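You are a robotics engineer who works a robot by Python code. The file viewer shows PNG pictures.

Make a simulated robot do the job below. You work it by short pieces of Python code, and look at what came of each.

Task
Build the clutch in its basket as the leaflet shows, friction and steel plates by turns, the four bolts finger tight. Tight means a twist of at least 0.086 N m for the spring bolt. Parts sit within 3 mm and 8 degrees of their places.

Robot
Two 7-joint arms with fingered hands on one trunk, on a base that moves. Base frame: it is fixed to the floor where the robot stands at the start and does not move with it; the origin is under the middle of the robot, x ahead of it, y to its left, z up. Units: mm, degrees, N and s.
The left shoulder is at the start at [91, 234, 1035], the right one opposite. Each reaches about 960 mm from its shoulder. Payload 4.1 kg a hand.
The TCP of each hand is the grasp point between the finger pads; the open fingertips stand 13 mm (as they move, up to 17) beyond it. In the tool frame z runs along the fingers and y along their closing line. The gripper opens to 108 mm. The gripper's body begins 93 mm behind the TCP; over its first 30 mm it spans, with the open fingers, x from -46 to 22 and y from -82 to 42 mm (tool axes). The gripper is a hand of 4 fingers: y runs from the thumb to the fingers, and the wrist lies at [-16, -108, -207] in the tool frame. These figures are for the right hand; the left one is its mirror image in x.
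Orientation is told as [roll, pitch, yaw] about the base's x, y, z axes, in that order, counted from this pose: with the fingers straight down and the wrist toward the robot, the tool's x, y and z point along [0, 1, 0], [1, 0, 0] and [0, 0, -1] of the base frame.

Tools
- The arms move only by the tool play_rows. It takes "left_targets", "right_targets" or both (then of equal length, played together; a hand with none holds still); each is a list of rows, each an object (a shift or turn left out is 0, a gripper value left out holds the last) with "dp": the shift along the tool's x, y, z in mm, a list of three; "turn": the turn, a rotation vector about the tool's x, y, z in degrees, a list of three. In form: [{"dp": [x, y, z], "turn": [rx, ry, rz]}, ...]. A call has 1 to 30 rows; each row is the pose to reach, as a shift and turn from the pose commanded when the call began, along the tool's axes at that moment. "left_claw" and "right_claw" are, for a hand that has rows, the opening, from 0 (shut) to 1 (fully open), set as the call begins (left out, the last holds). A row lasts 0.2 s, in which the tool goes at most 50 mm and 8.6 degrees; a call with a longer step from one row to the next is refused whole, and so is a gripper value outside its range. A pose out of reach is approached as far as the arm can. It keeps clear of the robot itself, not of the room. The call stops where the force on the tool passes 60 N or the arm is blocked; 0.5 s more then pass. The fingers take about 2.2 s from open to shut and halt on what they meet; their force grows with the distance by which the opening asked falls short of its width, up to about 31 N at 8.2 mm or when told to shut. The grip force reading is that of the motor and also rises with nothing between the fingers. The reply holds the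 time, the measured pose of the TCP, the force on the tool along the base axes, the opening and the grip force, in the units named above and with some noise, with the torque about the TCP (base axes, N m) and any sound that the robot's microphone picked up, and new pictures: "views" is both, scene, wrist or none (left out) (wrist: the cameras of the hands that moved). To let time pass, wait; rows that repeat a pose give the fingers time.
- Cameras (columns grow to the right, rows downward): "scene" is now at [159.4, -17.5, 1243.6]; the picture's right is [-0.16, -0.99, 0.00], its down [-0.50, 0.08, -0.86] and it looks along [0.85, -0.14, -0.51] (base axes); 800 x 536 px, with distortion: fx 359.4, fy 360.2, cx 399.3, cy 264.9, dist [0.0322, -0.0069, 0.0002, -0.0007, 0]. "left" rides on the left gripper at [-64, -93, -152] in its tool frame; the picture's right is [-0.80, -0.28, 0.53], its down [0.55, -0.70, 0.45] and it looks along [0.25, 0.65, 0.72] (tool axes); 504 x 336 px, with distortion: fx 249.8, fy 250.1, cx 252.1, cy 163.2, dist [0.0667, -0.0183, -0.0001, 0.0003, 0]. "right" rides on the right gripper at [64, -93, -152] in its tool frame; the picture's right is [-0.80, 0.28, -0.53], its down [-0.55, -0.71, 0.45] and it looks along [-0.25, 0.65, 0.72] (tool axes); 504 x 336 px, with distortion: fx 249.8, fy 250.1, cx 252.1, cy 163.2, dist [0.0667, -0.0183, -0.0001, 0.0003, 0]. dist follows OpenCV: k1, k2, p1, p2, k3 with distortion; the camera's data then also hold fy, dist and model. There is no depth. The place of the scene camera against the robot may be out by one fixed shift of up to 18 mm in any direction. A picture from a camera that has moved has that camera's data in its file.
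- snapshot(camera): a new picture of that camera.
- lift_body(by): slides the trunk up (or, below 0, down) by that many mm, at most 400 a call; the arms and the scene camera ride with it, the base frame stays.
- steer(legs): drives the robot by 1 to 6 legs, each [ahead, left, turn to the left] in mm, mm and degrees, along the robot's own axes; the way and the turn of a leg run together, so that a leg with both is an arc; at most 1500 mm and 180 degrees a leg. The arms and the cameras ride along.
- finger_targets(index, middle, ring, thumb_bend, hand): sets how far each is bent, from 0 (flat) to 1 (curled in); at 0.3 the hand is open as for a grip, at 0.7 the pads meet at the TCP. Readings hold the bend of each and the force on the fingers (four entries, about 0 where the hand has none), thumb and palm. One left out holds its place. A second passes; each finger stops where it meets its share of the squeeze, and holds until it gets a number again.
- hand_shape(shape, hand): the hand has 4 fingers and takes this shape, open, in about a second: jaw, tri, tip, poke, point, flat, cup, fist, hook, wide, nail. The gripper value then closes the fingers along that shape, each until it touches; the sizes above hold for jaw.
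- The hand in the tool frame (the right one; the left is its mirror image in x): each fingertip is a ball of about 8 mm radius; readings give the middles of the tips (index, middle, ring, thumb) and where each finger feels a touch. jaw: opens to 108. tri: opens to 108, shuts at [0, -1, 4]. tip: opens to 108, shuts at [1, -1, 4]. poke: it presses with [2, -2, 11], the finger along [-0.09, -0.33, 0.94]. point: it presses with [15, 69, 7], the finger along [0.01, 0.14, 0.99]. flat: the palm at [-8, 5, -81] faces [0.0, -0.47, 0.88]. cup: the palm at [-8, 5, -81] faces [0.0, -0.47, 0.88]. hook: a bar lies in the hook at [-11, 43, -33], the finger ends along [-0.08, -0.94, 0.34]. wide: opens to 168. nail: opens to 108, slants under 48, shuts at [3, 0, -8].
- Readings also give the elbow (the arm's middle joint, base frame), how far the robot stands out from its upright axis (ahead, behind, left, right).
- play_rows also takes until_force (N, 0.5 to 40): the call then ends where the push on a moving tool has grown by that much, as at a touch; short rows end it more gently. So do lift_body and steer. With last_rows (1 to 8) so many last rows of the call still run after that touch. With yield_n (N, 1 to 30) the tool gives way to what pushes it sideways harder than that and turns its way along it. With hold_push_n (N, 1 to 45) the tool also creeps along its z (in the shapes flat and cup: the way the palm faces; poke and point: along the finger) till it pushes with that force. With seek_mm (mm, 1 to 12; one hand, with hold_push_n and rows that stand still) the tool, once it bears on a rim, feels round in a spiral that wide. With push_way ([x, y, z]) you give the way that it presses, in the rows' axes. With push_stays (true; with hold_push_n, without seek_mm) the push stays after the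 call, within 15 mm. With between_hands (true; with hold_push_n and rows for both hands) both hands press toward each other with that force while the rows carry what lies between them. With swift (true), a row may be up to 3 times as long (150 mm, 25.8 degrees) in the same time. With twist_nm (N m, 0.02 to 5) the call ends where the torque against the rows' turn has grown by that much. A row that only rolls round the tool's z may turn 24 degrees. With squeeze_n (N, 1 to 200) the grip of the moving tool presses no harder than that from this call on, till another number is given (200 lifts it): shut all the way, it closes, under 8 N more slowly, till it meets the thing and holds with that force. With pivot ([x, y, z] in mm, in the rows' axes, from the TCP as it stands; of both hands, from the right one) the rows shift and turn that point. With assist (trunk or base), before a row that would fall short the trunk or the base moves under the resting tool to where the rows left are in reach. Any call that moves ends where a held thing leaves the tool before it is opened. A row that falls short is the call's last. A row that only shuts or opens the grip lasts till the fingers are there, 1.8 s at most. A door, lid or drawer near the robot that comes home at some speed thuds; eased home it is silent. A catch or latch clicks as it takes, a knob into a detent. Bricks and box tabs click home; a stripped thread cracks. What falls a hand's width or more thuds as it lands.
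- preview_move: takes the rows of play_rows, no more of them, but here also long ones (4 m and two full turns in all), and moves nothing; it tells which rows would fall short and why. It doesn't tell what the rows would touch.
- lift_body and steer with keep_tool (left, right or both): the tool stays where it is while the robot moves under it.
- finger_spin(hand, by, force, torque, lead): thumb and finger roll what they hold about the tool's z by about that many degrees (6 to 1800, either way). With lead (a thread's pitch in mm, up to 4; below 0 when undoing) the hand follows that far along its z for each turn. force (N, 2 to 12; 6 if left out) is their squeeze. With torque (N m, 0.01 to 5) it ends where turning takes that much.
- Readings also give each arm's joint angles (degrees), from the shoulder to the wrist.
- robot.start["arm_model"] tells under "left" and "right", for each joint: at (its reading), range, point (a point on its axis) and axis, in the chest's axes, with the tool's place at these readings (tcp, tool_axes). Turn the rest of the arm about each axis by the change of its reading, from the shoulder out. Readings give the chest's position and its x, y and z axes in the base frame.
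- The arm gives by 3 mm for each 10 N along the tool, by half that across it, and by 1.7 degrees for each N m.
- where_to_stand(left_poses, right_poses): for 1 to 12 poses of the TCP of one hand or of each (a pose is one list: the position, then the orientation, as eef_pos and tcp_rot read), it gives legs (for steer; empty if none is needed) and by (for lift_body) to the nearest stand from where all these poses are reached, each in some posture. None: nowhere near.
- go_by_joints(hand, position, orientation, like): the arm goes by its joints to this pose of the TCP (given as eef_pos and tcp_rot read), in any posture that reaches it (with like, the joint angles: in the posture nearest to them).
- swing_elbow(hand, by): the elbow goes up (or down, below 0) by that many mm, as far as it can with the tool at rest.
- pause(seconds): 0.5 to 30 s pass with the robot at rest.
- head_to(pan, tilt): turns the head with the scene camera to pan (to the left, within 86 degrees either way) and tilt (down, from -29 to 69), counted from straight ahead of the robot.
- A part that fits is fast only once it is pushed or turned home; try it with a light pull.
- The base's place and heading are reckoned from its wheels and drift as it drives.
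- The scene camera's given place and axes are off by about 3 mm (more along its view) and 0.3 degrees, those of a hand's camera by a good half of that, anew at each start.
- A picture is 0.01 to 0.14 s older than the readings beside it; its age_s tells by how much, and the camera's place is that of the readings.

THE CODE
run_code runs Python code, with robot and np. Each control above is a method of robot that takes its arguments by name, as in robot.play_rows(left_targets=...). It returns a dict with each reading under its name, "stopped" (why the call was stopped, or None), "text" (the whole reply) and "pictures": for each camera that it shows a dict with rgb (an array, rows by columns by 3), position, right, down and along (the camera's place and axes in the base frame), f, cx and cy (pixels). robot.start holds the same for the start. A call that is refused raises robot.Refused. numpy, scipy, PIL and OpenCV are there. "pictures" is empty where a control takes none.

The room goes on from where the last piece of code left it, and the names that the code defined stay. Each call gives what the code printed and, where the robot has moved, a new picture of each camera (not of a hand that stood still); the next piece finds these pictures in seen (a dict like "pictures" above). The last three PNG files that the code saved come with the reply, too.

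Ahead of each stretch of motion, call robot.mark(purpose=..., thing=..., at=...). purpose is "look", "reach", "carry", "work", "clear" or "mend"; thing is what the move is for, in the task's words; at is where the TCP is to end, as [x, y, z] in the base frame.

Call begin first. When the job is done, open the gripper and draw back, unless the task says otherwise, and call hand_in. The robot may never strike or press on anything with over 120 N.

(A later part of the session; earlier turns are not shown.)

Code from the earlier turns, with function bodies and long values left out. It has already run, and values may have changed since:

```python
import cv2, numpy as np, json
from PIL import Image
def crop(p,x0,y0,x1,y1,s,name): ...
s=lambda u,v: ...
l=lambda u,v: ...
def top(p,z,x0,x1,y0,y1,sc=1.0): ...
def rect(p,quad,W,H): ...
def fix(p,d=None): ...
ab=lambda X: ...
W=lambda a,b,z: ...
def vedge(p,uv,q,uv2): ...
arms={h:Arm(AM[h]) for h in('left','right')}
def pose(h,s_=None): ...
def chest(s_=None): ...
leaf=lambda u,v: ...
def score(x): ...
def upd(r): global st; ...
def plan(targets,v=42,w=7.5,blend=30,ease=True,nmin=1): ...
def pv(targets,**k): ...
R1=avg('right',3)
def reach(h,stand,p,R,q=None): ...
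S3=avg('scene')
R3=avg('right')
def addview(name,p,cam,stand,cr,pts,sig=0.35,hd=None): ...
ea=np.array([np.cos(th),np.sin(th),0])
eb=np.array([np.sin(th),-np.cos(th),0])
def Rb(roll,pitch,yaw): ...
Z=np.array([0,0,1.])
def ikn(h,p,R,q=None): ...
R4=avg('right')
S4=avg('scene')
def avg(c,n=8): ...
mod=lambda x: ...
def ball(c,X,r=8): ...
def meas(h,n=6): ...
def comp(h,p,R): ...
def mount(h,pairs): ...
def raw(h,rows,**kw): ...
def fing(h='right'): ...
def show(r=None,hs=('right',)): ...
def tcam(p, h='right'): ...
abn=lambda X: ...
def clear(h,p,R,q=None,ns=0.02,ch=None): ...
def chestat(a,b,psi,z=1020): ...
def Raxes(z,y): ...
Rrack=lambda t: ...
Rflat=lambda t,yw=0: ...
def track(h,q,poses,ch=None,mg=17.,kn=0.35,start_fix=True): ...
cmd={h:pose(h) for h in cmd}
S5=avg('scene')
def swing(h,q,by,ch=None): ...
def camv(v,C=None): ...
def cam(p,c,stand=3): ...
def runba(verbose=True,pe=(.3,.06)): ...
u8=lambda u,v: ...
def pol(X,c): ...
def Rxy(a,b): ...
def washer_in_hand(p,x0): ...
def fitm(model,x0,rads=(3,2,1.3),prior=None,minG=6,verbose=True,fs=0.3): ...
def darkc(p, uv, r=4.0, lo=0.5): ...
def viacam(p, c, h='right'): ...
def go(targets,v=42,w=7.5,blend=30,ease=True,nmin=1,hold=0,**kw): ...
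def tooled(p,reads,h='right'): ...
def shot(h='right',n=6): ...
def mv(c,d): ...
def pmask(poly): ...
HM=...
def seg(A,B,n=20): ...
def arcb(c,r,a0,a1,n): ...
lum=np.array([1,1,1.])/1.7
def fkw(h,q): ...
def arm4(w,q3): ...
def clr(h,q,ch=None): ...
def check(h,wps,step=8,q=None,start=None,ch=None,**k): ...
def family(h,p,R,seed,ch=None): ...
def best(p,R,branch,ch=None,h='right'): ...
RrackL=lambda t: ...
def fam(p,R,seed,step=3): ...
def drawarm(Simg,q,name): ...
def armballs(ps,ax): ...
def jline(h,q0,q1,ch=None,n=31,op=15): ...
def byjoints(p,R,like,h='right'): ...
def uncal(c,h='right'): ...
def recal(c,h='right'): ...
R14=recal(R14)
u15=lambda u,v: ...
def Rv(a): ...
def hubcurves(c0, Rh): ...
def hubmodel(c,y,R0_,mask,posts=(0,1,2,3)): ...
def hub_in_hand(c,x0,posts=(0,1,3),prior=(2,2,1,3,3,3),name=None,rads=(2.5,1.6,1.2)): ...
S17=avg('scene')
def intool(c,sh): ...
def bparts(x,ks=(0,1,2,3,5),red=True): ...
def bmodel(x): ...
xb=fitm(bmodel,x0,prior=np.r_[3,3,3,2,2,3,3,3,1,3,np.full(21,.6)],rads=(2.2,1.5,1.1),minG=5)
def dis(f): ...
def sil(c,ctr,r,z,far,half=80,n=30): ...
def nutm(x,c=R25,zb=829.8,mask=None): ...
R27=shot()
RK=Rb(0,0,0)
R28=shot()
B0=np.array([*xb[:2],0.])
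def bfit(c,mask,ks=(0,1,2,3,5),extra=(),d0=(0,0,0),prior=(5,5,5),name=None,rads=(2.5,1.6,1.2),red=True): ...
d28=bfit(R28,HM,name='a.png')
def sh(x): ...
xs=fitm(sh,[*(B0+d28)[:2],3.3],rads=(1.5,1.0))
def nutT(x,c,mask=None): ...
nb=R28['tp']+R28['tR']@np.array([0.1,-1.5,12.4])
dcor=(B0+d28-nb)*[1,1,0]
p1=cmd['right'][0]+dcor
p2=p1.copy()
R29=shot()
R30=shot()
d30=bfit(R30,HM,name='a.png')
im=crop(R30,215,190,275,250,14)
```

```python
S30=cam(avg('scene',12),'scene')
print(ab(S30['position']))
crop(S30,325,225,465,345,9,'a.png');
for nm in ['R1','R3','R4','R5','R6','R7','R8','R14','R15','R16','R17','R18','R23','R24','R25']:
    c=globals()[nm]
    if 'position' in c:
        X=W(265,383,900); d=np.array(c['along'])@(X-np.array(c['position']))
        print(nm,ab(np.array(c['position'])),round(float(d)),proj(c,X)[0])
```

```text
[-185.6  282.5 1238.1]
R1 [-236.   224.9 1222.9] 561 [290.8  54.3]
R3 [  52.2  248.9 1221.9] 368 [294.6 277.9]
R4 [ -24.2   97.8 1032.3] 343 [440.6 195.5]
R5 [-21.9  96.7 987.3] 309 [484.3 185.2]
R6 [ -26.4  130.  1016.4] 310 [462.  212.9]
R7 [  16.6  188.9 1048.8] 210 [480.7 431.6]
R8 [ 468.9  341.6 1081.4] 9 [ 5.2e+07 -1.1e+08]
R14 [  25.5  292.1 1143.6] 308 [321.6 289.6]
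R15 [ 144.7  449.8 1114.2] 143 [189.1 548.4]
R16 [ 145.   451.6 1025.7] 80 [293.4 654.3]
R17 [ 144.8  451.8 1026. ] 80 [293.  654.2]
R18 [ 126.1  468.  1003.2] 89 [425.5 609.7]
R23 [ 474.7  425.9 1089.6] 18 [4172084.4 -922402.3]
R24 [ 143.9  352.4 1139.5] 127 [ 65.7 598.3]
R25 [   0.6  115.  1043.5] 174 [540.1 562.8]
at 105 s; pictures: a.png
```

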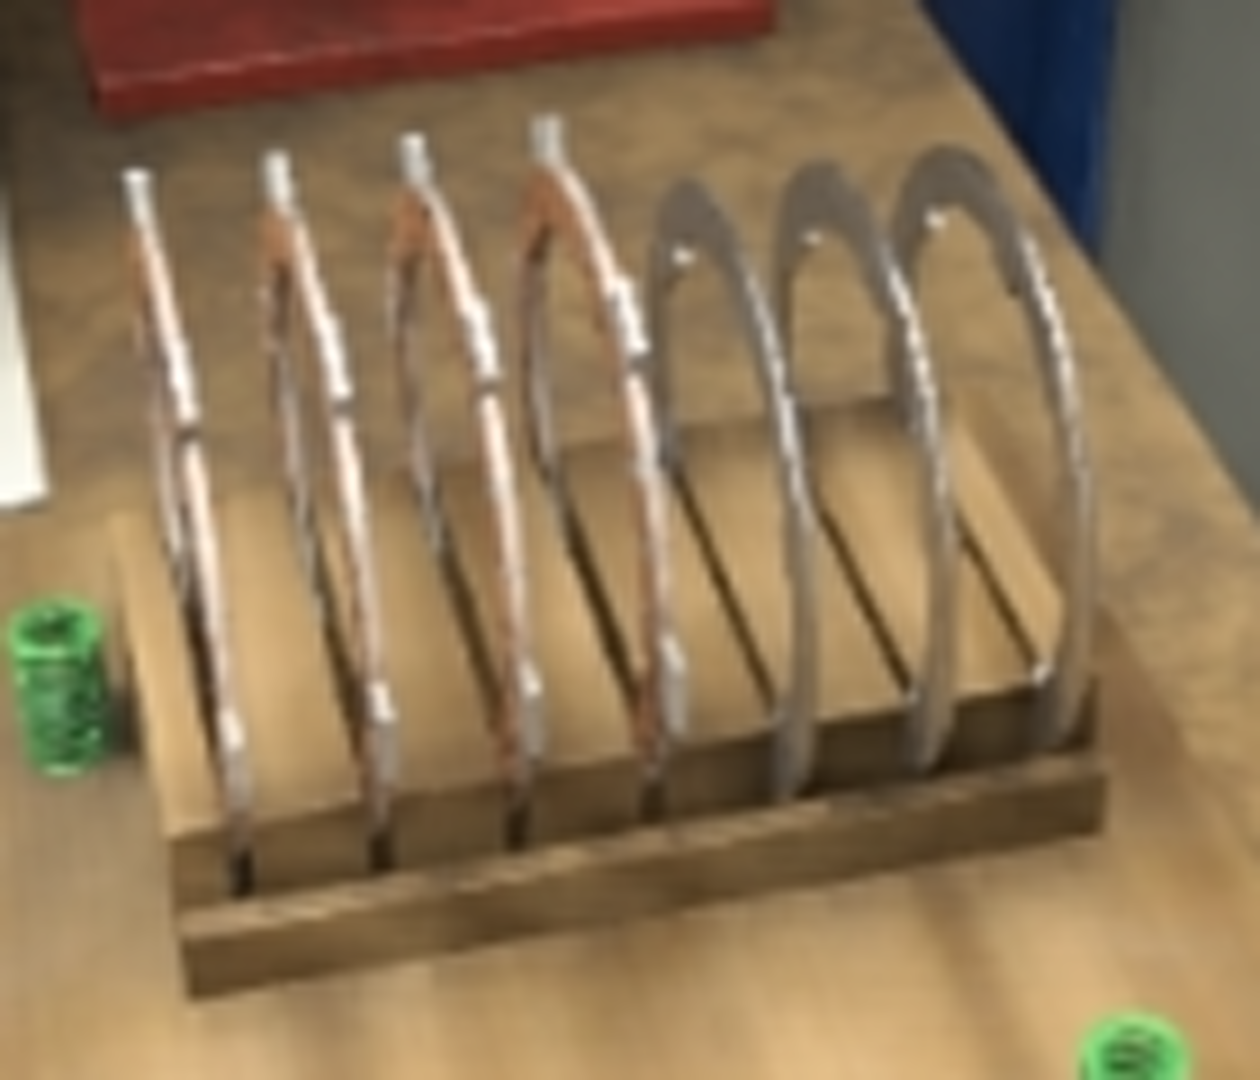

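```python
tile([crop(R3,230,200,380,336,5),crop(R14,240,190,400,336,5)],'a.png')
tile([crop(R4,370,120,504,260,5),crop(R1,250,10,340,100,8)],'b.png')
import os; print(sorted(os.listdir('/workdir')))
for nm in ['S','S2','Sa','La','H1','H2','L1','L2','L3','S3','S4','S5']:
    c=globals()[nm]
    if isinstance(c,dict) and 'position' in c: print(nm,ab(np.array(c['position'])),proj(c,W(265,383,900))[0])
```

```text
['__pycache__', 'ba.py', 'col.py', 'fit.py', 'h.py', 'k.py', 'k2.py', 'm.py', 'pics', 'runs']
S [-350.5    7.5 1243.6] [388.2 232.4]
S2 [-363.2    1.7 1241.9] [387.4 229.1]
Sa [-350.5    7.5 1243.6] [388.2 232.4]
La [  16.    10.  1202.2] [410.5  -7.7]
H1 [-358.5  -99.2 1218.1] [1039.5  281.9]
H2 [-382.   -25.5 1185.3] [ 475.  -151.4]
L1 [ 366. -124. 1125.] [-61439.8   7864.5]
L2 [ 311.6  -96.7 1116.9] [582.9 103.8]
L3 [   4.7 -101.7 1202.4] [603.4 -40.3]
S3 [-186.8  218.5 1235.5] [439.1 258.9]
S4 [-187.5  217.5 1235.9] [439.3 259.1]
S5 [-177.2  284.6 1238.6] [391.1 275.1]
at 105 s; pictures: a.png, b.png
```

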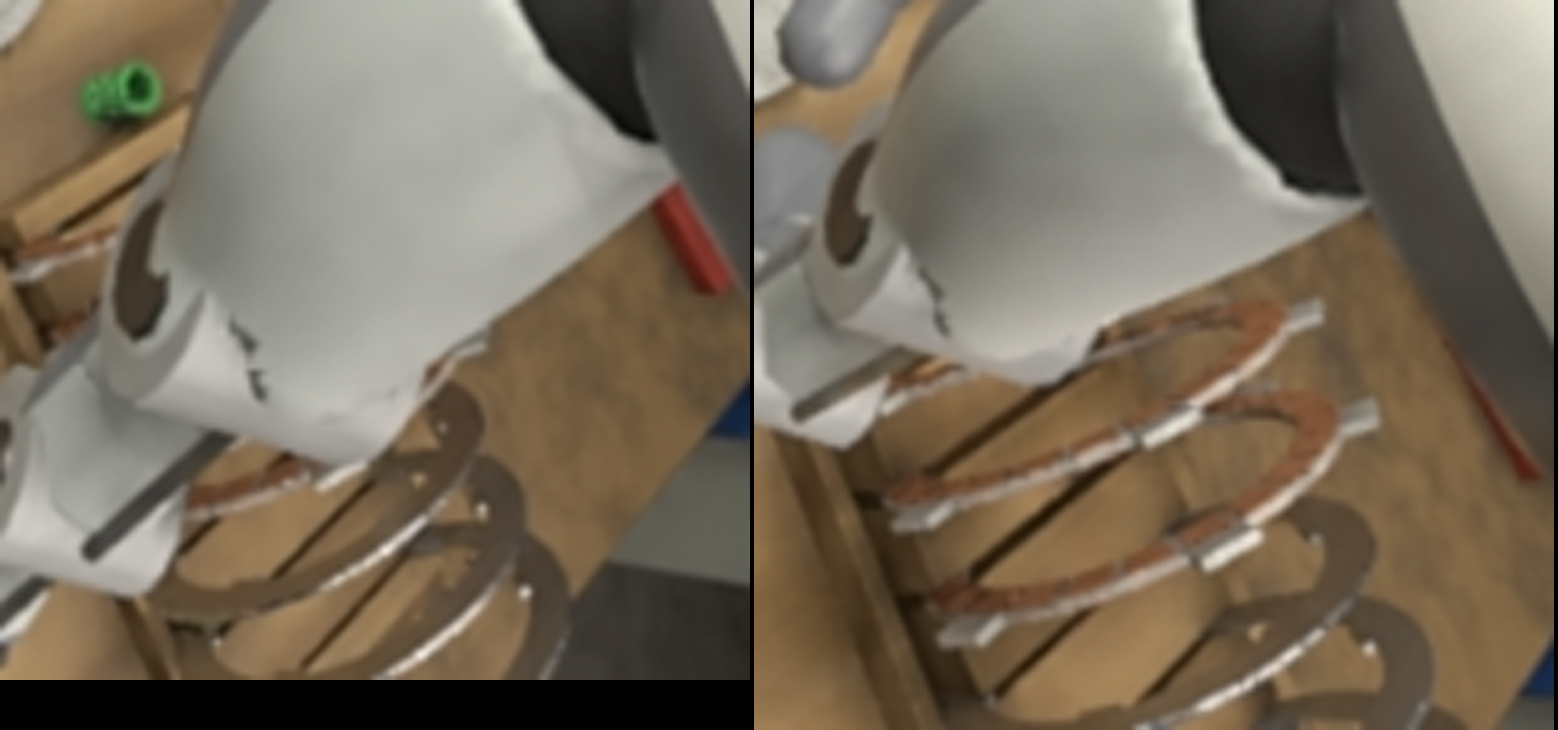

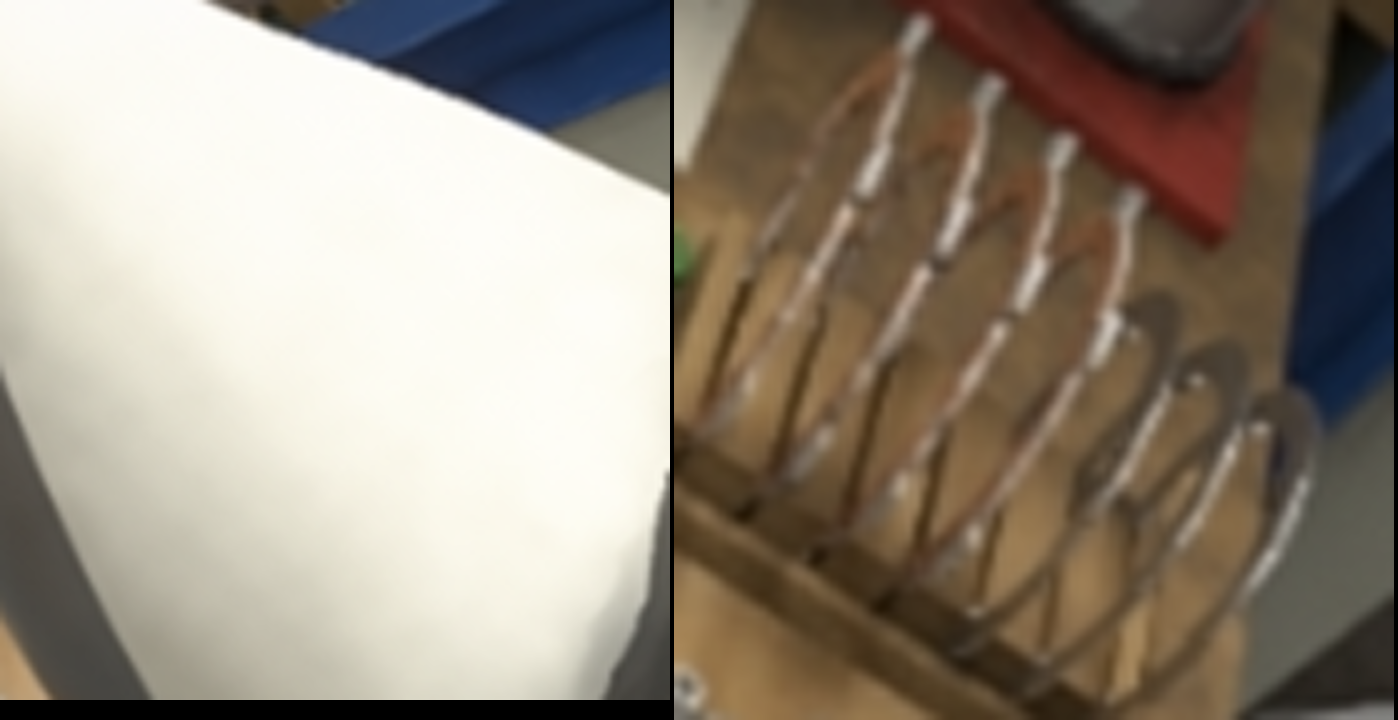

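```python
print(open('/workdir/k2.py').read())
for nm,p,R,seed in [('F1 pick',W(236,312,935),Rrack(30),[60,70,-40,100,-60,70,120]),('S3 pick',W(236,455,935),Rrack(30),[60,70,-40,100,-60,70,120]),('flat',W(551,401.4,876),Rflat(8),[60,70,-40,100,-60,70,120])]:
    print(nm)
    for br in (1,):
        b=best(p,R,br); print(b)
```

```text
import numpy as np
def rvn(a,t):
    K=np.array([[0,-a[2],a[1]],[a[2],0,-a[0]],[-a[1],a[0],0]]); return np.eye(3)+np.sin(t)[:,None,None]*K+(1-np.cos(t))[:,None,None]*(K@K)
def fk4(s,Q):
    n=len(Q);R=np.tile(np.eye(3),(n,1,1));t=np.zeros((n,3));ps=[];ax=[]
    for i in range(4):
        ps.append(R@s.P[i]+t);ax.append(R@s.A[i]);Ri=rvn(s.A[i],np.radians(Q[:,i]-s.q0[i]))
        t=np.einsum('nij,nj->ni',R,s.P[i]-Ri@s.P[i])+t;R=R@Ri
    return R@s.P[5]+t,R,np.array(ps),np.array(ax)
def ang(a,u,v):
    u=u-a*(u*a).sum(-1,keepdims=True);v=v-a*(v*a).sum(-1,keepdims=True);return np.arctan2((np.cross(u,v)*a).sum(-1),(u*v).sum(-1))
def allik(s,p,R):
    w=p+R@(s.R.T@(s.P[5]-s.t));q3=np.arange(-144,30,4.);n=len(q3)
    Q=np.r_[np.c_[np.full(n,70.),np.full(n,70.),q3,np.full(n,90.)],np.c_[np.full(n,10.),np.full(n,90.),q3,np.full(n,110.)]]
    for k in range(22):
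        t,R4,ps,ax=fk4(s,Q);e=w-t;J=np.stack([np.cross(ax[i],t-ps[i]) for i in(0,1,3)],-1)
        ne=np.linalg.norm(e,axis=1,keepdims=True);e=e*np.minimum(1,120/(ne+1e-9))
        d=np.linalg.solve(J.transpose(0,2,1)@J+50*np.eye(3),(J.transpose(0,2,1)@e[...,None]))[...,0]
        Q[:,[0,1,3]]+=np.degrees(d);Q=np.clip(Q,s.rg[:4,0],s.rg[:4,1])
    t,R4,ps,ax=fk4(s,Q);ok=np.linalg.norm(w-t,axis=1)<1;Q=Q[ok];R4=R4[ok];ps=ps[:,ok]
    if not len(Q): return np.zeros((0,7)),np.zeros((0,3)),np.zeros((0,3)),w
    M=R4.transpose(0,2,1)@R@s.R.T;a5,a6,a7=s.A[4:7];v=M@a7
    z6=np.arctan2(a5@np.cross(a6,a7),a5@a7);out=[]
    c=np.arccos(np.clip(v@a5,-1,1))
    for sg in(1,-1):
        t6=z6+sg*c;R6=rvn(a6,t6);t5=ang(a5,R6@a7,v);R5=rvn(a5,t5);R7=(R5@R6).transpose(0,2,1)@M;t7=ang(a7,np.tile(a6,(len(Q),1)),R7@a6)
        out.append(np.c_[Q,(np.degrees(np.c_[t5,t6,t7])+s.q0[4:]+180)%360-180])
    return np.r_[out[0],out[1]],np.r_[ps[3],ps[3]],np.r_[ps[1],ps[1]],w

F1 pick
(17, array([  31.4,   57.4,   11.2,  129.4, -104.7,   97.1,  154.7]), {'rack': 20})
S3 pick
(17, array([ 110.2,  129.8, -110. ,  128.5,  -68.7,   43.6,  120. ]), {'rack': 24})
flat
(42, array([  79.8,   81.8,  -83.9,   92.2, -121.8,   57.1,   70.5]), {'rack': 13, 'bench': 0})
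at 105 s; pictures: none, as the robot has not moved
```

```python
print(arms['right'].rg)
for nm,p,R,seed in [('F1 pick',W(236,312,935),Rrack(30),[31.4,57.4,11.2,129.4,-104.7,97.1,154.7]),('F4 pick',W(236,383,935),Rrack(30),[31.4,57.4,11.2,129.4,-104.7,97.1,154.7]),('S3 pick',W(236,455,935),Rrack(30),[110.2,129.8,-110.,128.5,-68.7,43.6,120.]),('S3 pick t0',W(264,455,938),Rrack(0),[110.2,129.8,-110.,128.5,-68.7,43.6,120.]),('flat',W(551,401.4,876),Rflat(8),[79.8,81.8,-83.9,92.2,-121.8,57.1,70.5])]:
    print(nm); fam(p,R,seed,step=4)
```

```text
[[ -66.  170.]
 [ -23.  147.]
 [-147.  147.]
 [   2.  144.]
 [-164.  164.]
 [-115.  115.]
 [-172.  172.]]
F1 pick
   [ 162.9   89.5 -167.9  129.2  -86.3   19.1  161.4] el [  54.2  699.5 1276.1] {'rack': 20, 'door': -52}
   [ 152.2   97.7 -151.6  129.7  -90.    29.1  162.5] el [  66.3  724.1 1228.9] {'rack': 20, 'door': -19}
   [ 137.6  101.3 -133.9  130.4  -91.1   34.2  162.5] el [  73.1  733.7 1202.7] {'rack': 20, 'door': 1}
   [ 121.9  102.9 -116.   131.   -91.2   37.2  162.5] el [  77.4  738.4 1186.7] {'rack': 20, 'door': 12}
   [105.9 103.5 -98.2 131.3 -90.9  39.4 162.5] el [  80.8  741.3 1174.5] {'rack': 20, 'door': 21}
   [ 89.9 103.5 -80.5 131.2 -90.4  41.4 162.4] el [  84.   743.6 1163.2] {'rack': 20, 'door': 28}
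   [ 74.  102.8 -62.7 130.9 -90.1  43.7 162.4] el [  87.6  745.6 1150.7] {'rack': 20, 'door': 37}
   [ 58.3 101.2 -44.9 130.4 -90.2  46.7 162.3] el [  92.4  747.4 1133.8] {'rack': 20, 'door': 48}
   [ 43.7  97.4 -27.1 129.7 -91.2  52.  162.1] el [ 101.1  748.5 1105.3] {'rack': 20}
   [ 33.3  88.7 -11.  129.2 -94.   62.3 161.4] el [ 117.8  742.8 1049.9] {'rack': 20}
   [ 30.1  75.4   0.6 129.1 -98.3  77.2 159.4] el [139.2 716.2 972.5] {'rack': 20}
   [  30.9   61.     9.2  129.3 -103.3   93.1  155.9] el [156.2 665.5 898.9] {'rack': 20}
   [  33.5   46.8   17.1  129.9 -109.4  108.7  150.6] el [165.3 596.3 841.4] {'rack': 20, 'bench': 1}
   [  37.2   33.7   25.1  130.8 -117.   123.1  143. ] el [166.2 518.3 805.3] {'rack': -12, 'bench': -77}
   [  41.5   22.2   33.2  132.2 -126.8  135.3  132.6] el [160.5 443.  790.4] {'rack': -28, 'bench': -105}
F4 pick
   [  4.8  81.2  21.8 127.8 -89.3  70.8 147.2] el [ 65.9 780.4 981. ] {'rack': 20}
   [ -1.1  87.5  22.7 127.4 -86.6  63.  146.8] el [  51.9  792.3 1019.9] {'rack': 20}
   [ 16.1  64.3  24.6 128.4 -95.9  91.4 146.2] el [102.  722.4 888.5] {'rack': 20}
   [-12.5  95.   27.8 126.9 -83.1  53.5 145.6] el [  35.   799.2 1069.2] {'rack': 20}
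   [  25.6   47.7   31.   129.2 -103.2  112.   142.3] el [132.9 632.8 822.4] {'rack': 20, 'bench': 26}
   [  31.    38.4   35.9  129.9 -108.6  123.7  138.1] el [146.7 571.4 800.1] {'rack': 20, 'bench': -25}
   [-30.2 100.3  40.3 126.2 -80.1  46.1 143.9] el [  22.1  798.6 1108.3] {'rack': 20}
   [-39.2 101.7  47.6 125.8 -79.2  43.8 143.2] el [  18.2  797.4 1120.3] {'rack': 20}
   [-57.2 103.2  63.  125.3 -78.2  40.6 142.1] el [  13.   794.8 1137.4] {'rack': 20}
   [-75.2 103.9  78.7 125.  -77.6  38.2 141.1] el [   9.5  792.3 1150.5] {'rack': 20}
S3 pick
   [ 172.7  152.5 -139.8  125.5  -90.7   85.2  128.6] el [  0.3 764.8 903.1] {'rack': 24}
   [ 165.7  147.4 -139.1  125.8  -87.6   77.6  128.5] el [-13.7 786.6 936.5] {'rack': 24}
   [ 188.1  166.  -137.5  124.9  -99.   105.1  126.6] el [ 39.7 688.3 834.2] {'rack': 24}
   [ 193.6  171.3 -135.4  124.8 -102.8  113.   124.8] el [ 55.5 651.5 815.6] {'rack': 24, 'bench': 40}
   [ 137.   134.4 -127.4  127.2  -77.3   55.7  125.1] el [ -47.8  821.3 1046.1] {'rack': 24}
   [ 119.1  130.8 -116.2  128.1  -71.6   47.1  121.9] el [ -58.5  822.9 1092.3] {'rack': 24}
   [ 101.3  129.2 -103.7  128.9  -65.7   40.2  117.8] el [ -65.9  818.8 1129.7] {'rack': 24}
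   [ 83.9 129.2 -91.3 129.6 -58.7  34.  112.4] el [ -72.   810.9 1163.1] {'rack': 24}
   [ 67.5 130.4 -80.2 130.6 -49.7  28.1 104.5] el [ -77.4  799.2 1195.1] {'rack': 24}
   [ 53.7 132.8 -72.  132.2 -37.7  22.5  93.1] el [ -82.2  784.2 1225.4] {'rack': 24, 'door': 35}
   [ 43.6 135.6 -67.1 134.6 -23.3  18.   78.9] el [ -86.   768.2 1251. ] {'rack': 24, 'door': 16}
   [ 36.8 138.3 -64.  137.6  -7.5  14.8  63.3] el [ -89.   753.1 1271.3] {'rack': 24, 'door': 0}
   [ 31.7 140.8 -61.4 140.7   9.   12.7  47.4] el [ -91.5  738.7 1288.2] {'rack': 24, 'door': -12}
   [ 27.6 143.3 -58.3 143.6  26.   11.7  31.8] el [ -93.2  723.5 1303.7] {'rack': 24, 'door': -24}
   [ 23.3 146.1 -54.4 145.9  43.4  12.   16.8] el [ -94.   705.  1320.2] {'rack': 24, 'door': -38}
   [ 17.4 150.1 -49.5 147.4  60.4  15.    2.8] el [ -92.4  676.  1341.6] {'rack': 24, 'door': -61}
   [  7.7 157.6 -44.8 147.9  74.2  24.1  -7.8] el [ -83.9  619.3 1371.3] {'rack': 24, 'door': -88}
S3 pick t0
   [ 177.4  127.  -167.4  101.5  -61.6   77.1  127.6] el [  45.6  781.1 1055. ] {'rack': 32, 'door': 37}
   [ 185.4  135.7 -165.8  100.3  -69.6   86.7  132. ] el [  58.8  765.8 1002.5] {'rack': 32, 'door': 37}
   [ 189.8  141.7 -163.3   99.7  -74.8   93.6  134.3] el [ 69.  749.  968.6] {'rack': 32, 'door': 37}
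   [ 157.4  117.5 -157.9  103.9  -51.4   67.1  120.9] el [  33.5  785.4 1116.1] {'rack': 32, 'door': 37}
   [ 139.5  115.1 -143.1  105.3  -47.8   64.2  118.4] el [  30.6  784.1 1134.4] {'rack': 32, 'door': 37}
   [ 122.   114.1 -127.1  106.3  -45.3   62.7  117. ] el [  29.2  783.  1144.1] {'rack': 32, 'door': 37}
   [ 104.6  113.7 -110.8  107.   -43.2   61.7  116. ] el [  28.1  781.9 1150.9] {'rack': 32, 'door': 37}
   [ 87.4 113.7 -94.3 107.4 -41.1  60.8 114.9] el [  27.   780.7 1156.7] {'rack': 32, 'door': 37}
   [ 70.1 113.9 -77.9 107.6 -38.9  59.9 113.8] el [  25.8  779.1 1162.8] {'rack': 32, 'door': 37}
   [ 52.7 114.6 -61.7 107.5 -36.3  58.9 112.2] el [  24.   776.6 1170.6] {'rack': 32, 'door': 37}
   [ 35.1 116.2 -46.2 107.4 -32.7  57.3 109.7] el [  21.3  771.9 1183. ] {'rack': 32, 'door': 37}
   [-22.4 167.  -38.9 119.   46.   61.5  38.8] el [  23.5  503.4 1363.5] {'rack': 32, 'door': 2}
   [-16.6 159.  -36.  117.9  36.2  55.   47.5] el [  13.4  560.2 1358.4] {'rack': 32, 'door': -29}
   [ 18.  120.4 -33.6 107.8 -25.6  54.3 103.8] el [  16.1  759.6 1209.3] {'rack': 32, 'door': 32}
   [ 14.2 122.1 -31.7 108.1 -22.8  53.3 101.4] el [  14.3  754.1 1219.3] {'rack': 32, 'door': 23}
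   [ -2.  137.4 -30.3 112.3   2.4  48.2  78.4] el [   5.1  690.6 1295.2] {'rack': 32, 'door': -49}
   [  5.7 128.4 -29.5 109.6 -12.7  50.3  92.3] el [   9.1  731.1 1253.1] {'rack': 32, 'door': -7}
flat
   [ 126.8   48.9 -171.    89.6 -109.9   14.   109.7] el [ 172.8  438.6 1280.6] {'rack': 13, 'bench': 0}
   [ 124.    59.9 -158.4   89.7 -108.8   24.    96.7] el [ 179.8  505.1 1263.3] {'rack': 13, 'door': 25, 'bench': 0}
   [ 117.6   69.6 -142.7   90.3 -111.8   34.2   88. ] el [ 184.2  562.  1230.9] {'rack': 13, 'door': -30, 'bench': 0}
   [ 107.9   76.4 -125.2   91.  -115.2   42.7   81.5] el [ 186.2  602.3 1193.2] {'rack': 13, 'door': -25, 'bench': 0}
   [  96.    80.2 -107.    91.7 -118.2   49.7   76.3] el [ 186.9  629.2 1156.1] {'rack': 13, 'door': 11, 'bench': 0}
   [  83.1   81.7  -88.5   92.1 -121.    55.7   71.6] el [ 186.7  647.2 1120. ] {'rack': 13, 'door': 47, 'bench': 0}
   [  70.    81.2  -70.1   92.4 -124.1   61.4   67. ] el [ 186.   659.4 1082.6] {'rack': 13, 'bench': 0}
   [  57.5   78.4  -51.7   92.6 -127.8   67.3   61.9] el [ 184.5  666.3 1040.7] {'rack': 13, 'bench': 0}
   [  46.8   73.2  -33.9   92.9 -133.    74.    55.5] el [181.9 665.7 991. ] {'rack': 13, 'bench': 0}
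   [  38.8   65.1  -17.3   93.5 -140.1   81.2   47.4] el [177.3 652.9 933.4] {'rack': 13, 'bench': 0}
   [  34.4   54.7   -2.7   94.8 -149.1   88.2   37.3] el [170.3 623.4 874.2] {'rack': 13, 'bench': 0}
   [  33.    43.3   10.    96.7 -159.4   93.9   25.6] el [161.  576.9 822.2] {'rack': -4, 'bench': -19}
   [  34.    31.6   21.4   99.1 -170.5   97.4   12.7] el [150.1 516.7 784.5] {'rack': -26, 'bench': -79}
   [  37.1   20.2   32.4  101.6 -181.7   98.4   -0.7] el [138.4 447.3 765.1] {'rack': -55, 'bench': -130}
at 105 s; pictures: none, as the robot has not moved
```

```python
print(RrackL(30).T@np.array([ea,eb,Z]).T)
for nm,p,R in [('F1 L30',W(236,312,935),RrackL(30)),('F4 L30',W(236,383,935),RrackL(30)),('S3 L30',W(236,455,935),RrackL(30)),('S3 L0',W(264,455,938),RrackL(0)),('F1 L-30',W(292,312,935),RrackL(-30)),('F1 R-30',W(292,312,935),Rrack(-30)),('F1 R15',W(236,312,935),Rrack(15))]:
    b=best(p,R,1); print(nm,b)
    if b[1] is not None and nm in('F1 L30','S3 L30'): fam(p,R,b[1],step=5)
```

```text
[[ 0.9 -0.   0.5]
 [ 0.   1.   0. ]
 [ 0.5  0.  -0.9]]
F1 L30 (20, array([ 130.7,   55.7, -126. ,  119.1,  -80.6,   94.6,   17.1]), {'rack': 16})
   [ 156.5   19.6 -171.8  120.7  -50.1   47.7   -6.1] el [ -31.2  287.6 1392.1] {'rack': 16}
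   [ 151.4   33.  -159.3  119.4  -63.4   62.2    5.6] el [  30.9  352.9 1390.3] {'rack': 16}
   [ 142.9   45.9 -144.   119.   -73.4   78.6   13. ] el [  95.9  416.6 1360.2] {'rack': 16}
   [ 130.7   55.7 -126.   119.1  -80.6   94.6   17.1] el [ 151.7  465.8 1307.4] {'rack': 16}
   [ 115.9   61.2 -106.1  119.4  -86.1  109.3   19.1] el [ 193.4  496.6 1243.4] {'rack': 16, 'door': 34}
   [100.   62.4 -85.4 119.4 -91.3 123.1  19.5] el [ 222.4  511.6 1174.1] {'rack': 16, 'door': 38}
   [ 84.6  59.5 -65.1 119.3 -97.6 137.1  17.9] el [ 240.5  512.4 1099.5] {'rack': 16}
F4 L30 (8, array([ 138.7,   63.3, -138.1,  126.8,  -84.9,   89.7,   14.6]), {'rack': 16, 'door': 7})
S3 L30 (-3, array([101.3,  88.3, -89.9, 133.7, -98.5, 118.5,   6.4]), {'rack': 16, 'door': -9})
   [ 157.2   52.2 -171.7  131.8  -84.6   63.4    8.8] el [  42.3  489.6 1396. ] {'rack': 16, 'door': 41}
   [ 151.3   68.1 -157.1  132.   -90.3   82.3    9.9] el [  82.7  572.8 1346.6] {'rack': 16, 'door': -41}
   [ 139.3   79.8 -138.2  132.7  -94.3   97.7    9.2] el [ 113.8  625.9 1285.8] {'rack': 16, 'door': -85}
   [ 123.    86.  -116.7  133.3  -96.7  108.6    8. ] el [ 134.   652.7 1234.1] {'rack': 16, 'door': -58}
   [105.   88.2 -94.4 133.7 -98.2 116.9   6.7] el [ 148.2  666.3 1191.2] {'rack': 16, 'door': -18}
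   [ 86.8  87.7 -72.  133.7 -99.9 124.7   5. ] el [ 160.5  673.2 1149.4] {'rack': 16, 'door': 23}
   [  69.4   84.2  -49.9  133.4 -102.7  133.7    2.3] el [ 172.9  674.3 1100.4] {'rack': 16}
S3 L0 (-3, array([101.9,  87.4, -93.9, 109.8, -85.5, 118.6, -25.4]), {'rack': 29, 'door': -11})
F1 L-30 (-15, array([ 96.8,  59.8, -94.4,  72.4, -69.8, 129.5, -43.1]), {'leaf': -41, 'rack': 24})
F1 R-30 (38, array([ 80.1,  84. , -86.5,  85.2, -29.5,  74.9, 132.9]), {'leaf': 40, 'rack': 13})
F1 R15 (23, array([ 99.3, 101.5, -95.3, 122.4, -68.4,  43. , 147.9]), {'rack': 25, 'door': 28})
at 105 s; pictures: none, as the robot has not moved
```

```python
t=24
Rp_=Rrack(t); pF=W(236,312,935); pre=pF-Rp_[:,2]*48
qs=[q for q in family('right',pre,Rp_,[89.9,103.5,-80.5,131.2,-90.4,41.4,158])]
qs=sorted(qs,key=lambda q:abs(q[2]+65)); qF=qs[0]; print(qF,clr('right',qF)[0], ab(pre))
pv({'right':[(cmd['right'][0]+[0,0,40],RK)]})
for a_,b_,z_,yw in [(590,401,960,0),(480,405,975,15),(400,400,985,30),(330,380,985,45),(250,330,985,55)]:
    wps=[(cmd['right'][0]+[0,0,45],RK),(W(a_,b_,z_),Rb(0,0,yw))]
    out=check('right',wps,step=100)
    print(type(out))
    qe=out if isinstance(out,np.ndarray) else out[0]
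    jline('right',qe,qF,op=25)
```

```text
[ 82.1 103.7 -64.7 128.1 -76.7  49.9 157.9] {'leaf': 143, 'rack': 67, 'door': 14, 'post': 413, 'bench': 181} [216.5 312.  978.9]
1 every row is in reach
right fingertips at the last pose, as now bent (base frame): [[1211.0, 18.0, 915.0], [1197.0, 3.0, 982.0], [1202.0, -15.0, 990.0], [1179.0, 3.0, 917.0]]
0 [608.8 402.2 892.1] [  73.7   71.   -59.7   54.7 -108.2   65.8 -149.8] 0 el [ 218.2  600.  1074.6] {}
6 [590. 401. 960.] [  79.2   73.6  -59.    57.5 -107.7   72.7 -149.9] 0 el [ 211.3  606.3 1105.1] {}
worst {'leaf': 56, 'rack': 118, 'door': 60, 'post': 113, 'bench': 102} err 0.0 dq 1.2 end q [  79.2   73.6  -59.    57.5 -107.7   72.7 -149.9] el [ 211.3  606.3 1105.1]
<class 'numpy.ndarray'>
dev 120 sink 0 {'leaf': 31, 'rack': 16, 'door': 13, 'post': 124, 'bench': 116} mid [ 490.4  306.4 1065.1]
0 [608.8 402.2 892. ] [  73.6   71.   -59.7   54.7 -108.2   65.7 -149.8] 0 el [ 218.2  600.  1074.5] {}
14 [480. 405. 975.] [  72.7   88.6  -55.1   83.5  -97.2   71.  -152.2] 0 el [ 156.1  690.4 1119.3] {'door': 28}
worst {'leaf': 57, 'rack': 114, 'door': 28, 'post': 113, 'bench': 102} err 0.0 dq 2.9 end q [  72.7   88.6  -55.1   83.5  -97.2   71.  -152.2] el [ 156.1  690.4 1119.3]
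<class 'numpy.ndarray'>
dev 98 sink 0 {'leaf': 38, 'rack': 16, 'door': 14, 'post': 174, 'bench': 131} mid [ 410.7  310.4 1047.5]
0 [608.8 402.2 891.8] [  73.6   71.   -59.7   54.7 -108.2   65.7 -149.7] 0 el [ 218.2  600.1 1074.4] {}
21 [400. 400. 985.] [  68.1   97.5  -52.    96.6  -85.9   66.3 -161.8] 0 el [ 113.5  730.  1134. ] {'door': 12}
worst {'leaf': 57, 'rack': 83, 'door': 12, 'post': 113, 'bench': 102} err 0.0 dq 2.9 end q [  68.1   97.5  -52.    96.6  -85.9   66.3 -161.8] el [ 113.5  730.  1134. ]
<class 'numpy.ndarray'>
dev 90 sink 0 {'leaf': 39, 'rack': 16, 'door': 12, 'post': 241, 'bench': 131} mid [ 360.6  307.4 1043.2]
0 [608.8 402.2 892.1] [  73.7   71.   -59.7   54.7 -108.2   65.8 -149.8] 0 el [ 218.2  600.  1074.6] {}
26 [330. 380. 985.] [  62.8  102.3  -47.7  106.3  -76.4   62.  -172. ] 1 el [  87.9  748.1 1142.2] {'door': 14}
worst {'leaf': 57, 'rack': 69, 'door': 14, 'post': 113, 'bench': 102} err 0.5 dq 3.1 end q [  62.8  102.3  -47.7  106.3  -76.4   62.  -172. ] el [  87.9  748.1 1142.2]
<class 'numpy.ndarray'>
dev 86 sink 0 {'leaf': 56, 'rack': 16, 'door': 14, 'post': 296, 'bench': 131} mid [ 317.6  296.5 1038.7]
0 [608.8 402.2 892.2] [  73.7   71.   -59.7   54.7 -108.2   65.8 -149.8] 0 el [ 218.2  600.  1074.6] {}
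33 [250. 330. 985.] [  65.2  100.5  -45.   117.7  -76.    62.8 -167.8] 0 el [  96.8  741.5 1141.3] {'door': 19}
worst {'leaf': 56, 'rack': 59, 'door': 19, 'post': 113, 'bench': 102} err 0.1 dq 3.1 end q [  65.2  100.5  -45.   117.7  -76.    62.8 -167.8] el [  96.8  741.5 1141.3]
<class 'numpy.ndarray'>
dev 80 sink 0 {'leaf': 80, 'rack': 16, 'door': 14, 'post': 363, 'bench': 131} mid [ 270.4  271.9 1036.1]
at 105 s; pictures: scene
```

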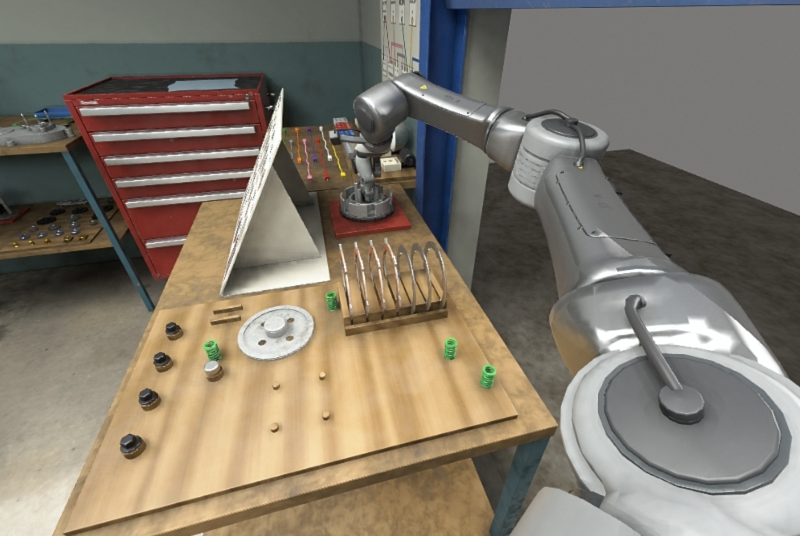

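```python
print(sorted(os.listdir('/workdir/pics'))[-60:])
tile([crop(S17,0,0,800,536,1),crop(S5,0,0,800,536,1)],'a.png')
tile([crop(S3,0,0,800,536,1),crop(S4,0,0,800,536,1)],'b.png')
```

```text
[]
at 105 s; pictures: a.png, b.png
```

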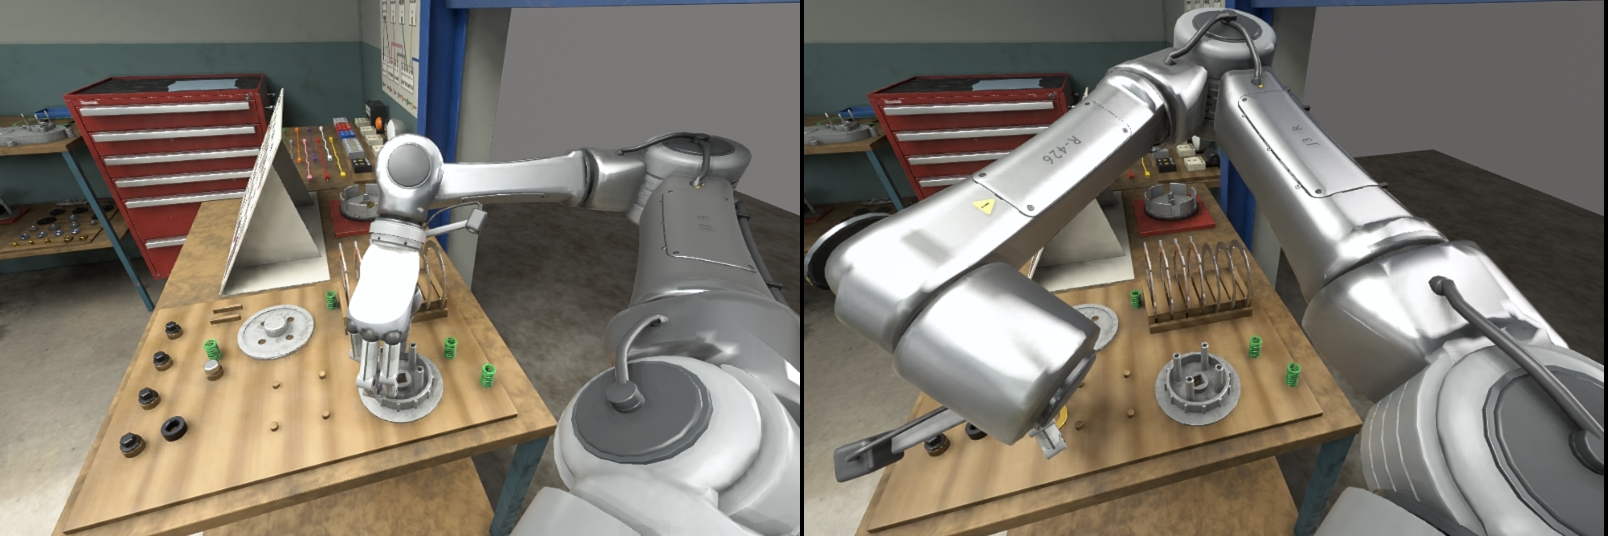

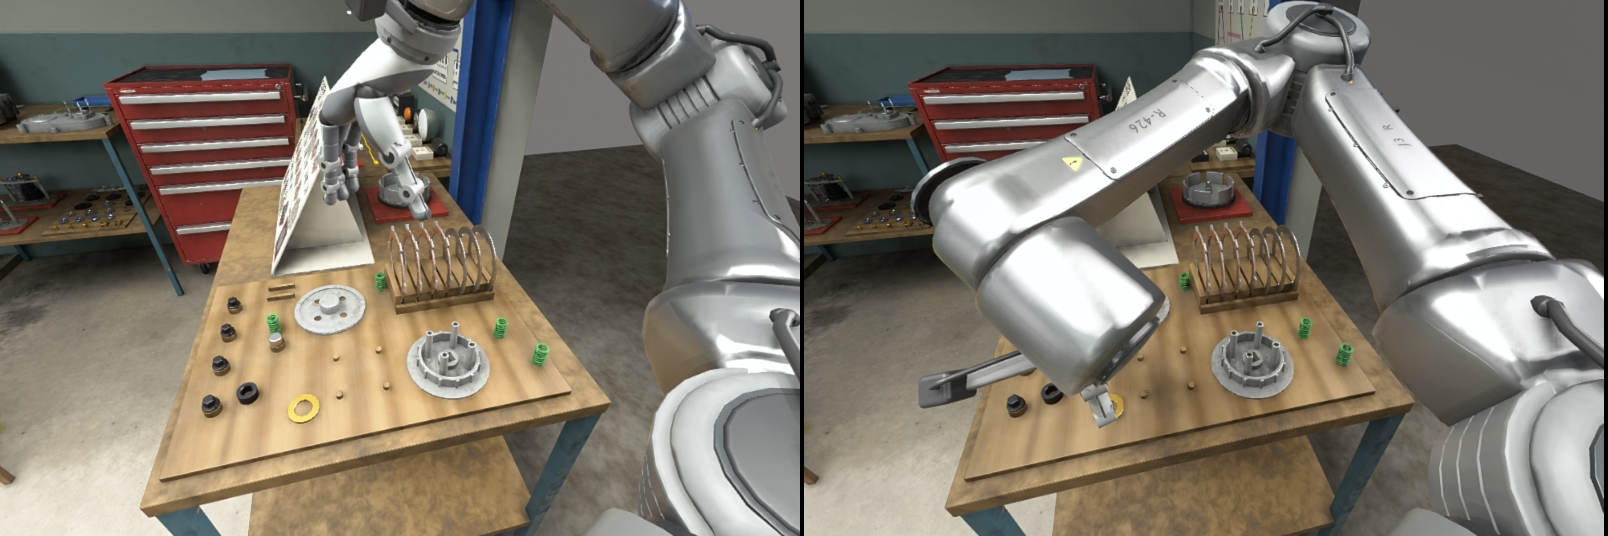

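```python
crop(S3,300,40,460,230,6,'a.png');
crop(S17,335,270,445,410,8,'b.png');
```

```text
at 105 s; pictures: a.png, b.png
```

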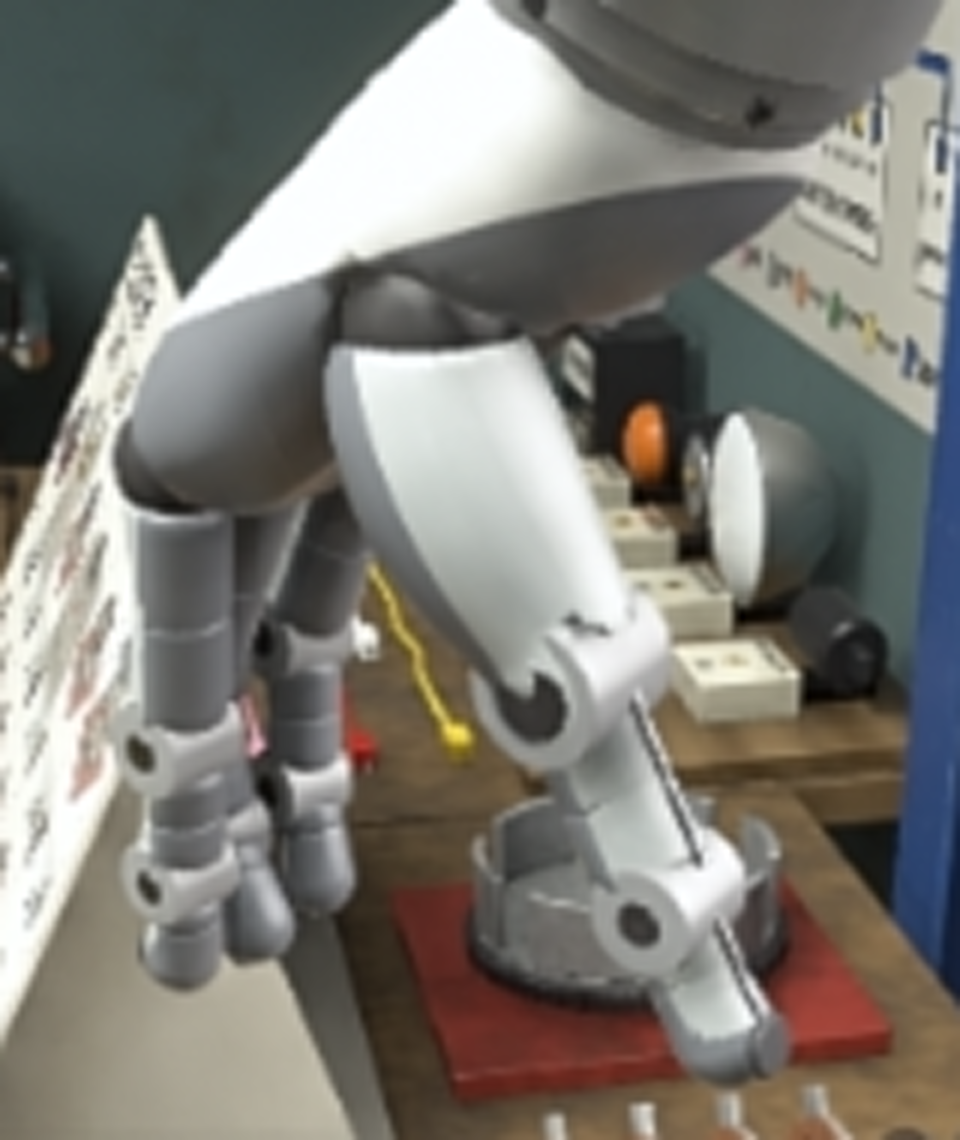

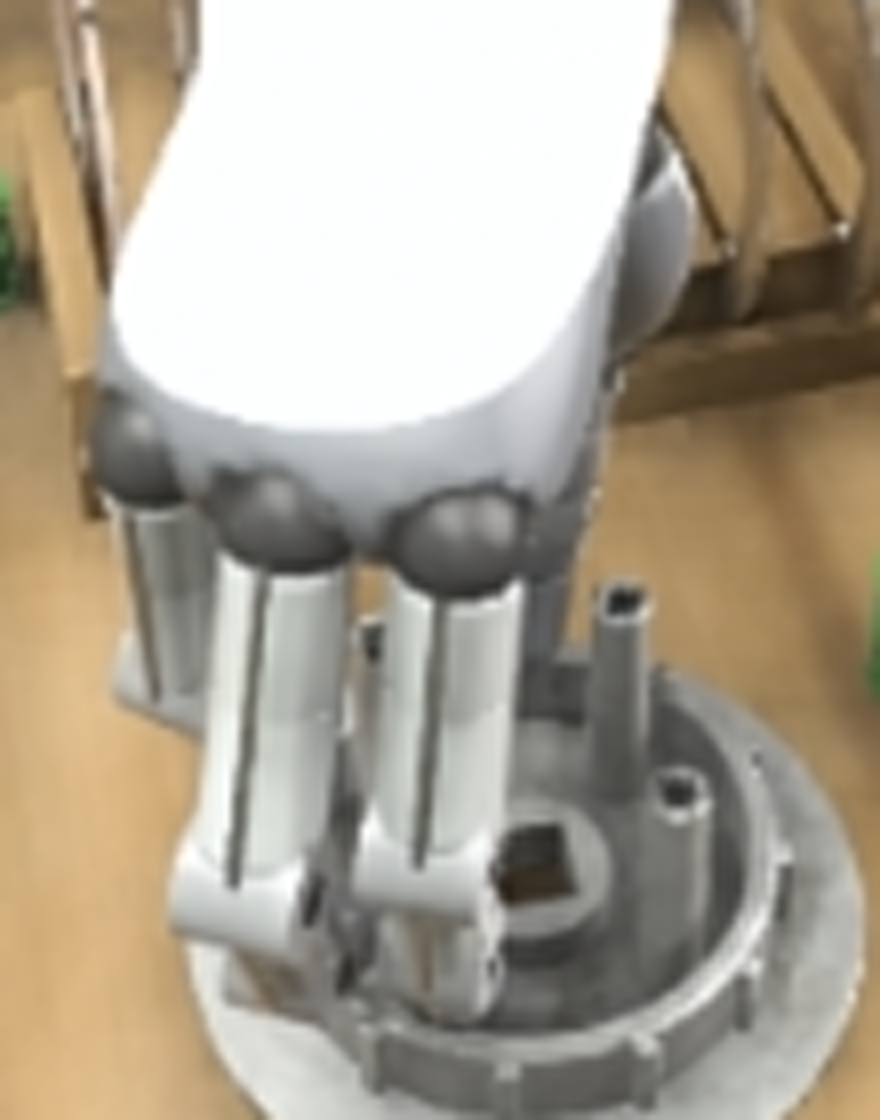

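```python
Rp_=Rrack(30); pF=W(236,383,935); pre=pF-Rp_[:,2]*45
fam(pre,Rp_,[90,115,-85,130,-80,40,145],step=3)
```

```text
[ 188.9  143.3 -154.1  129.8  -92.3   83.1  146.9] el [ 65.1 749.8 961.9] {}
   [ 194.2  149.8 -153.6  129.5  -95.    91.2  146.2] el [ 79.3 723.  928.1] {}
   [ 175.6  131.8 -150.6  130.5  -87.3   68.3  146.9] el [  38.   784.  1031.1] {}
   [ 163.2  125.9 -143.2  131.1  -84.2   60.3  146.2] el [  23.2  794.4 1071.6] {}
   [ 149.9  122.6 -133.2  131.8  -81.7   55.   145.4] el [  13.4  797.9 1098.9] {'door': 47}
   [ 136.7  120.7 -122.   132.3  -79.6   51.4  144.6] el [   6.7  798.7 1117.8] {'door': 42}
   [ 123.5  119.7 -110.3  132.7  -77.6   48.5  143.8] el [   1.4  798.4 1132.4] {'door': 39}
   [110.4 119.3 -98.5 133.  -75.5  46.  143. ] el [  -3.5  797.4 1144.9] {'door': 36}
   [ 97.3 119.4 -86.6 133.1 -73.4  43.6 141.9] el [  -8.3  795.8 1156.8] {'door': 33}
   [ 84.2 119.9 -74.8 133.1 -71.   41.  140.5] el [ -13.7  793.4 1169.3] {'door': 28}
   [ 71.1 121.1 -63.4 133.  -68.   38.  138.6] el [ -20.2  789.8 1183.8] {'door': 23}
   [ 58.1 123.2 -53.  132.9 -64.1  34.2 135.5] el [ -28.7  783.7 1202.4] {'door': 16}
   [ 46.1 126.7 -44.9 133.  -57.9  29.1 129.9] el [ -40.1  773.3 1226.7] {'door': 4}
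   [ 24.3 143.1 -41.1 142.1  -1.8  10.   72.7] el [ -82.7  711.6 1312.4] {'door': -33}
   [ 23.5 144.3 -41.  143.7   6.6   8.9  64.5] el [ -85.9  706.1 1317.8] {'door': -37}
   [ 25.8 141.  -40.9 139.6 -14.2  12.1  85.2] el [ -77.3  720.7 1303. ] {'door': -31}
   [ 26.4 140.2 -40.7 138.8 -18.2  12.9  89.3] el [ -75.3  724.1 1299.3] {'door': -29}
   [ 28.  138.4 -40.3 137.3 -26.2  14.8  97.6] el [ -70.9  731.3 1291. ] {'door': -25}
   [ 22.3 146.4 -40.  146.7  23.8   7.2  48.4] el [ -91.8  695.7 1327.3] {'door': -46}
   [ 31.4 135.2 -39.9 135.3 -37.9  18.4 109.7] el [ -62.9  743.9 1275.1] {'door': -18}
   [ 21.5 147.9 -38.5 148.7  37.1   6.3  36.7] el [ -95.8  687.9 1333.8] {'door': -52}
   [ 20.6 149.5 -36.3 150.3  50.6   5.9  25.2] el [ -99.6  679.  1340.7] {'door': -59}
   [ 19.2 151.6 -33.6 151.4  64.2   6.5  14.1] el [-103.7  666.5 1349.5] {'door': -69}
   [ 16.1 155.8 -30.9 152.   76.9  10.2   4.1] el [-109.6  639.6 1365.5] {'door': -72}
at 105 s; pictures: none, as the robot has not moved
```

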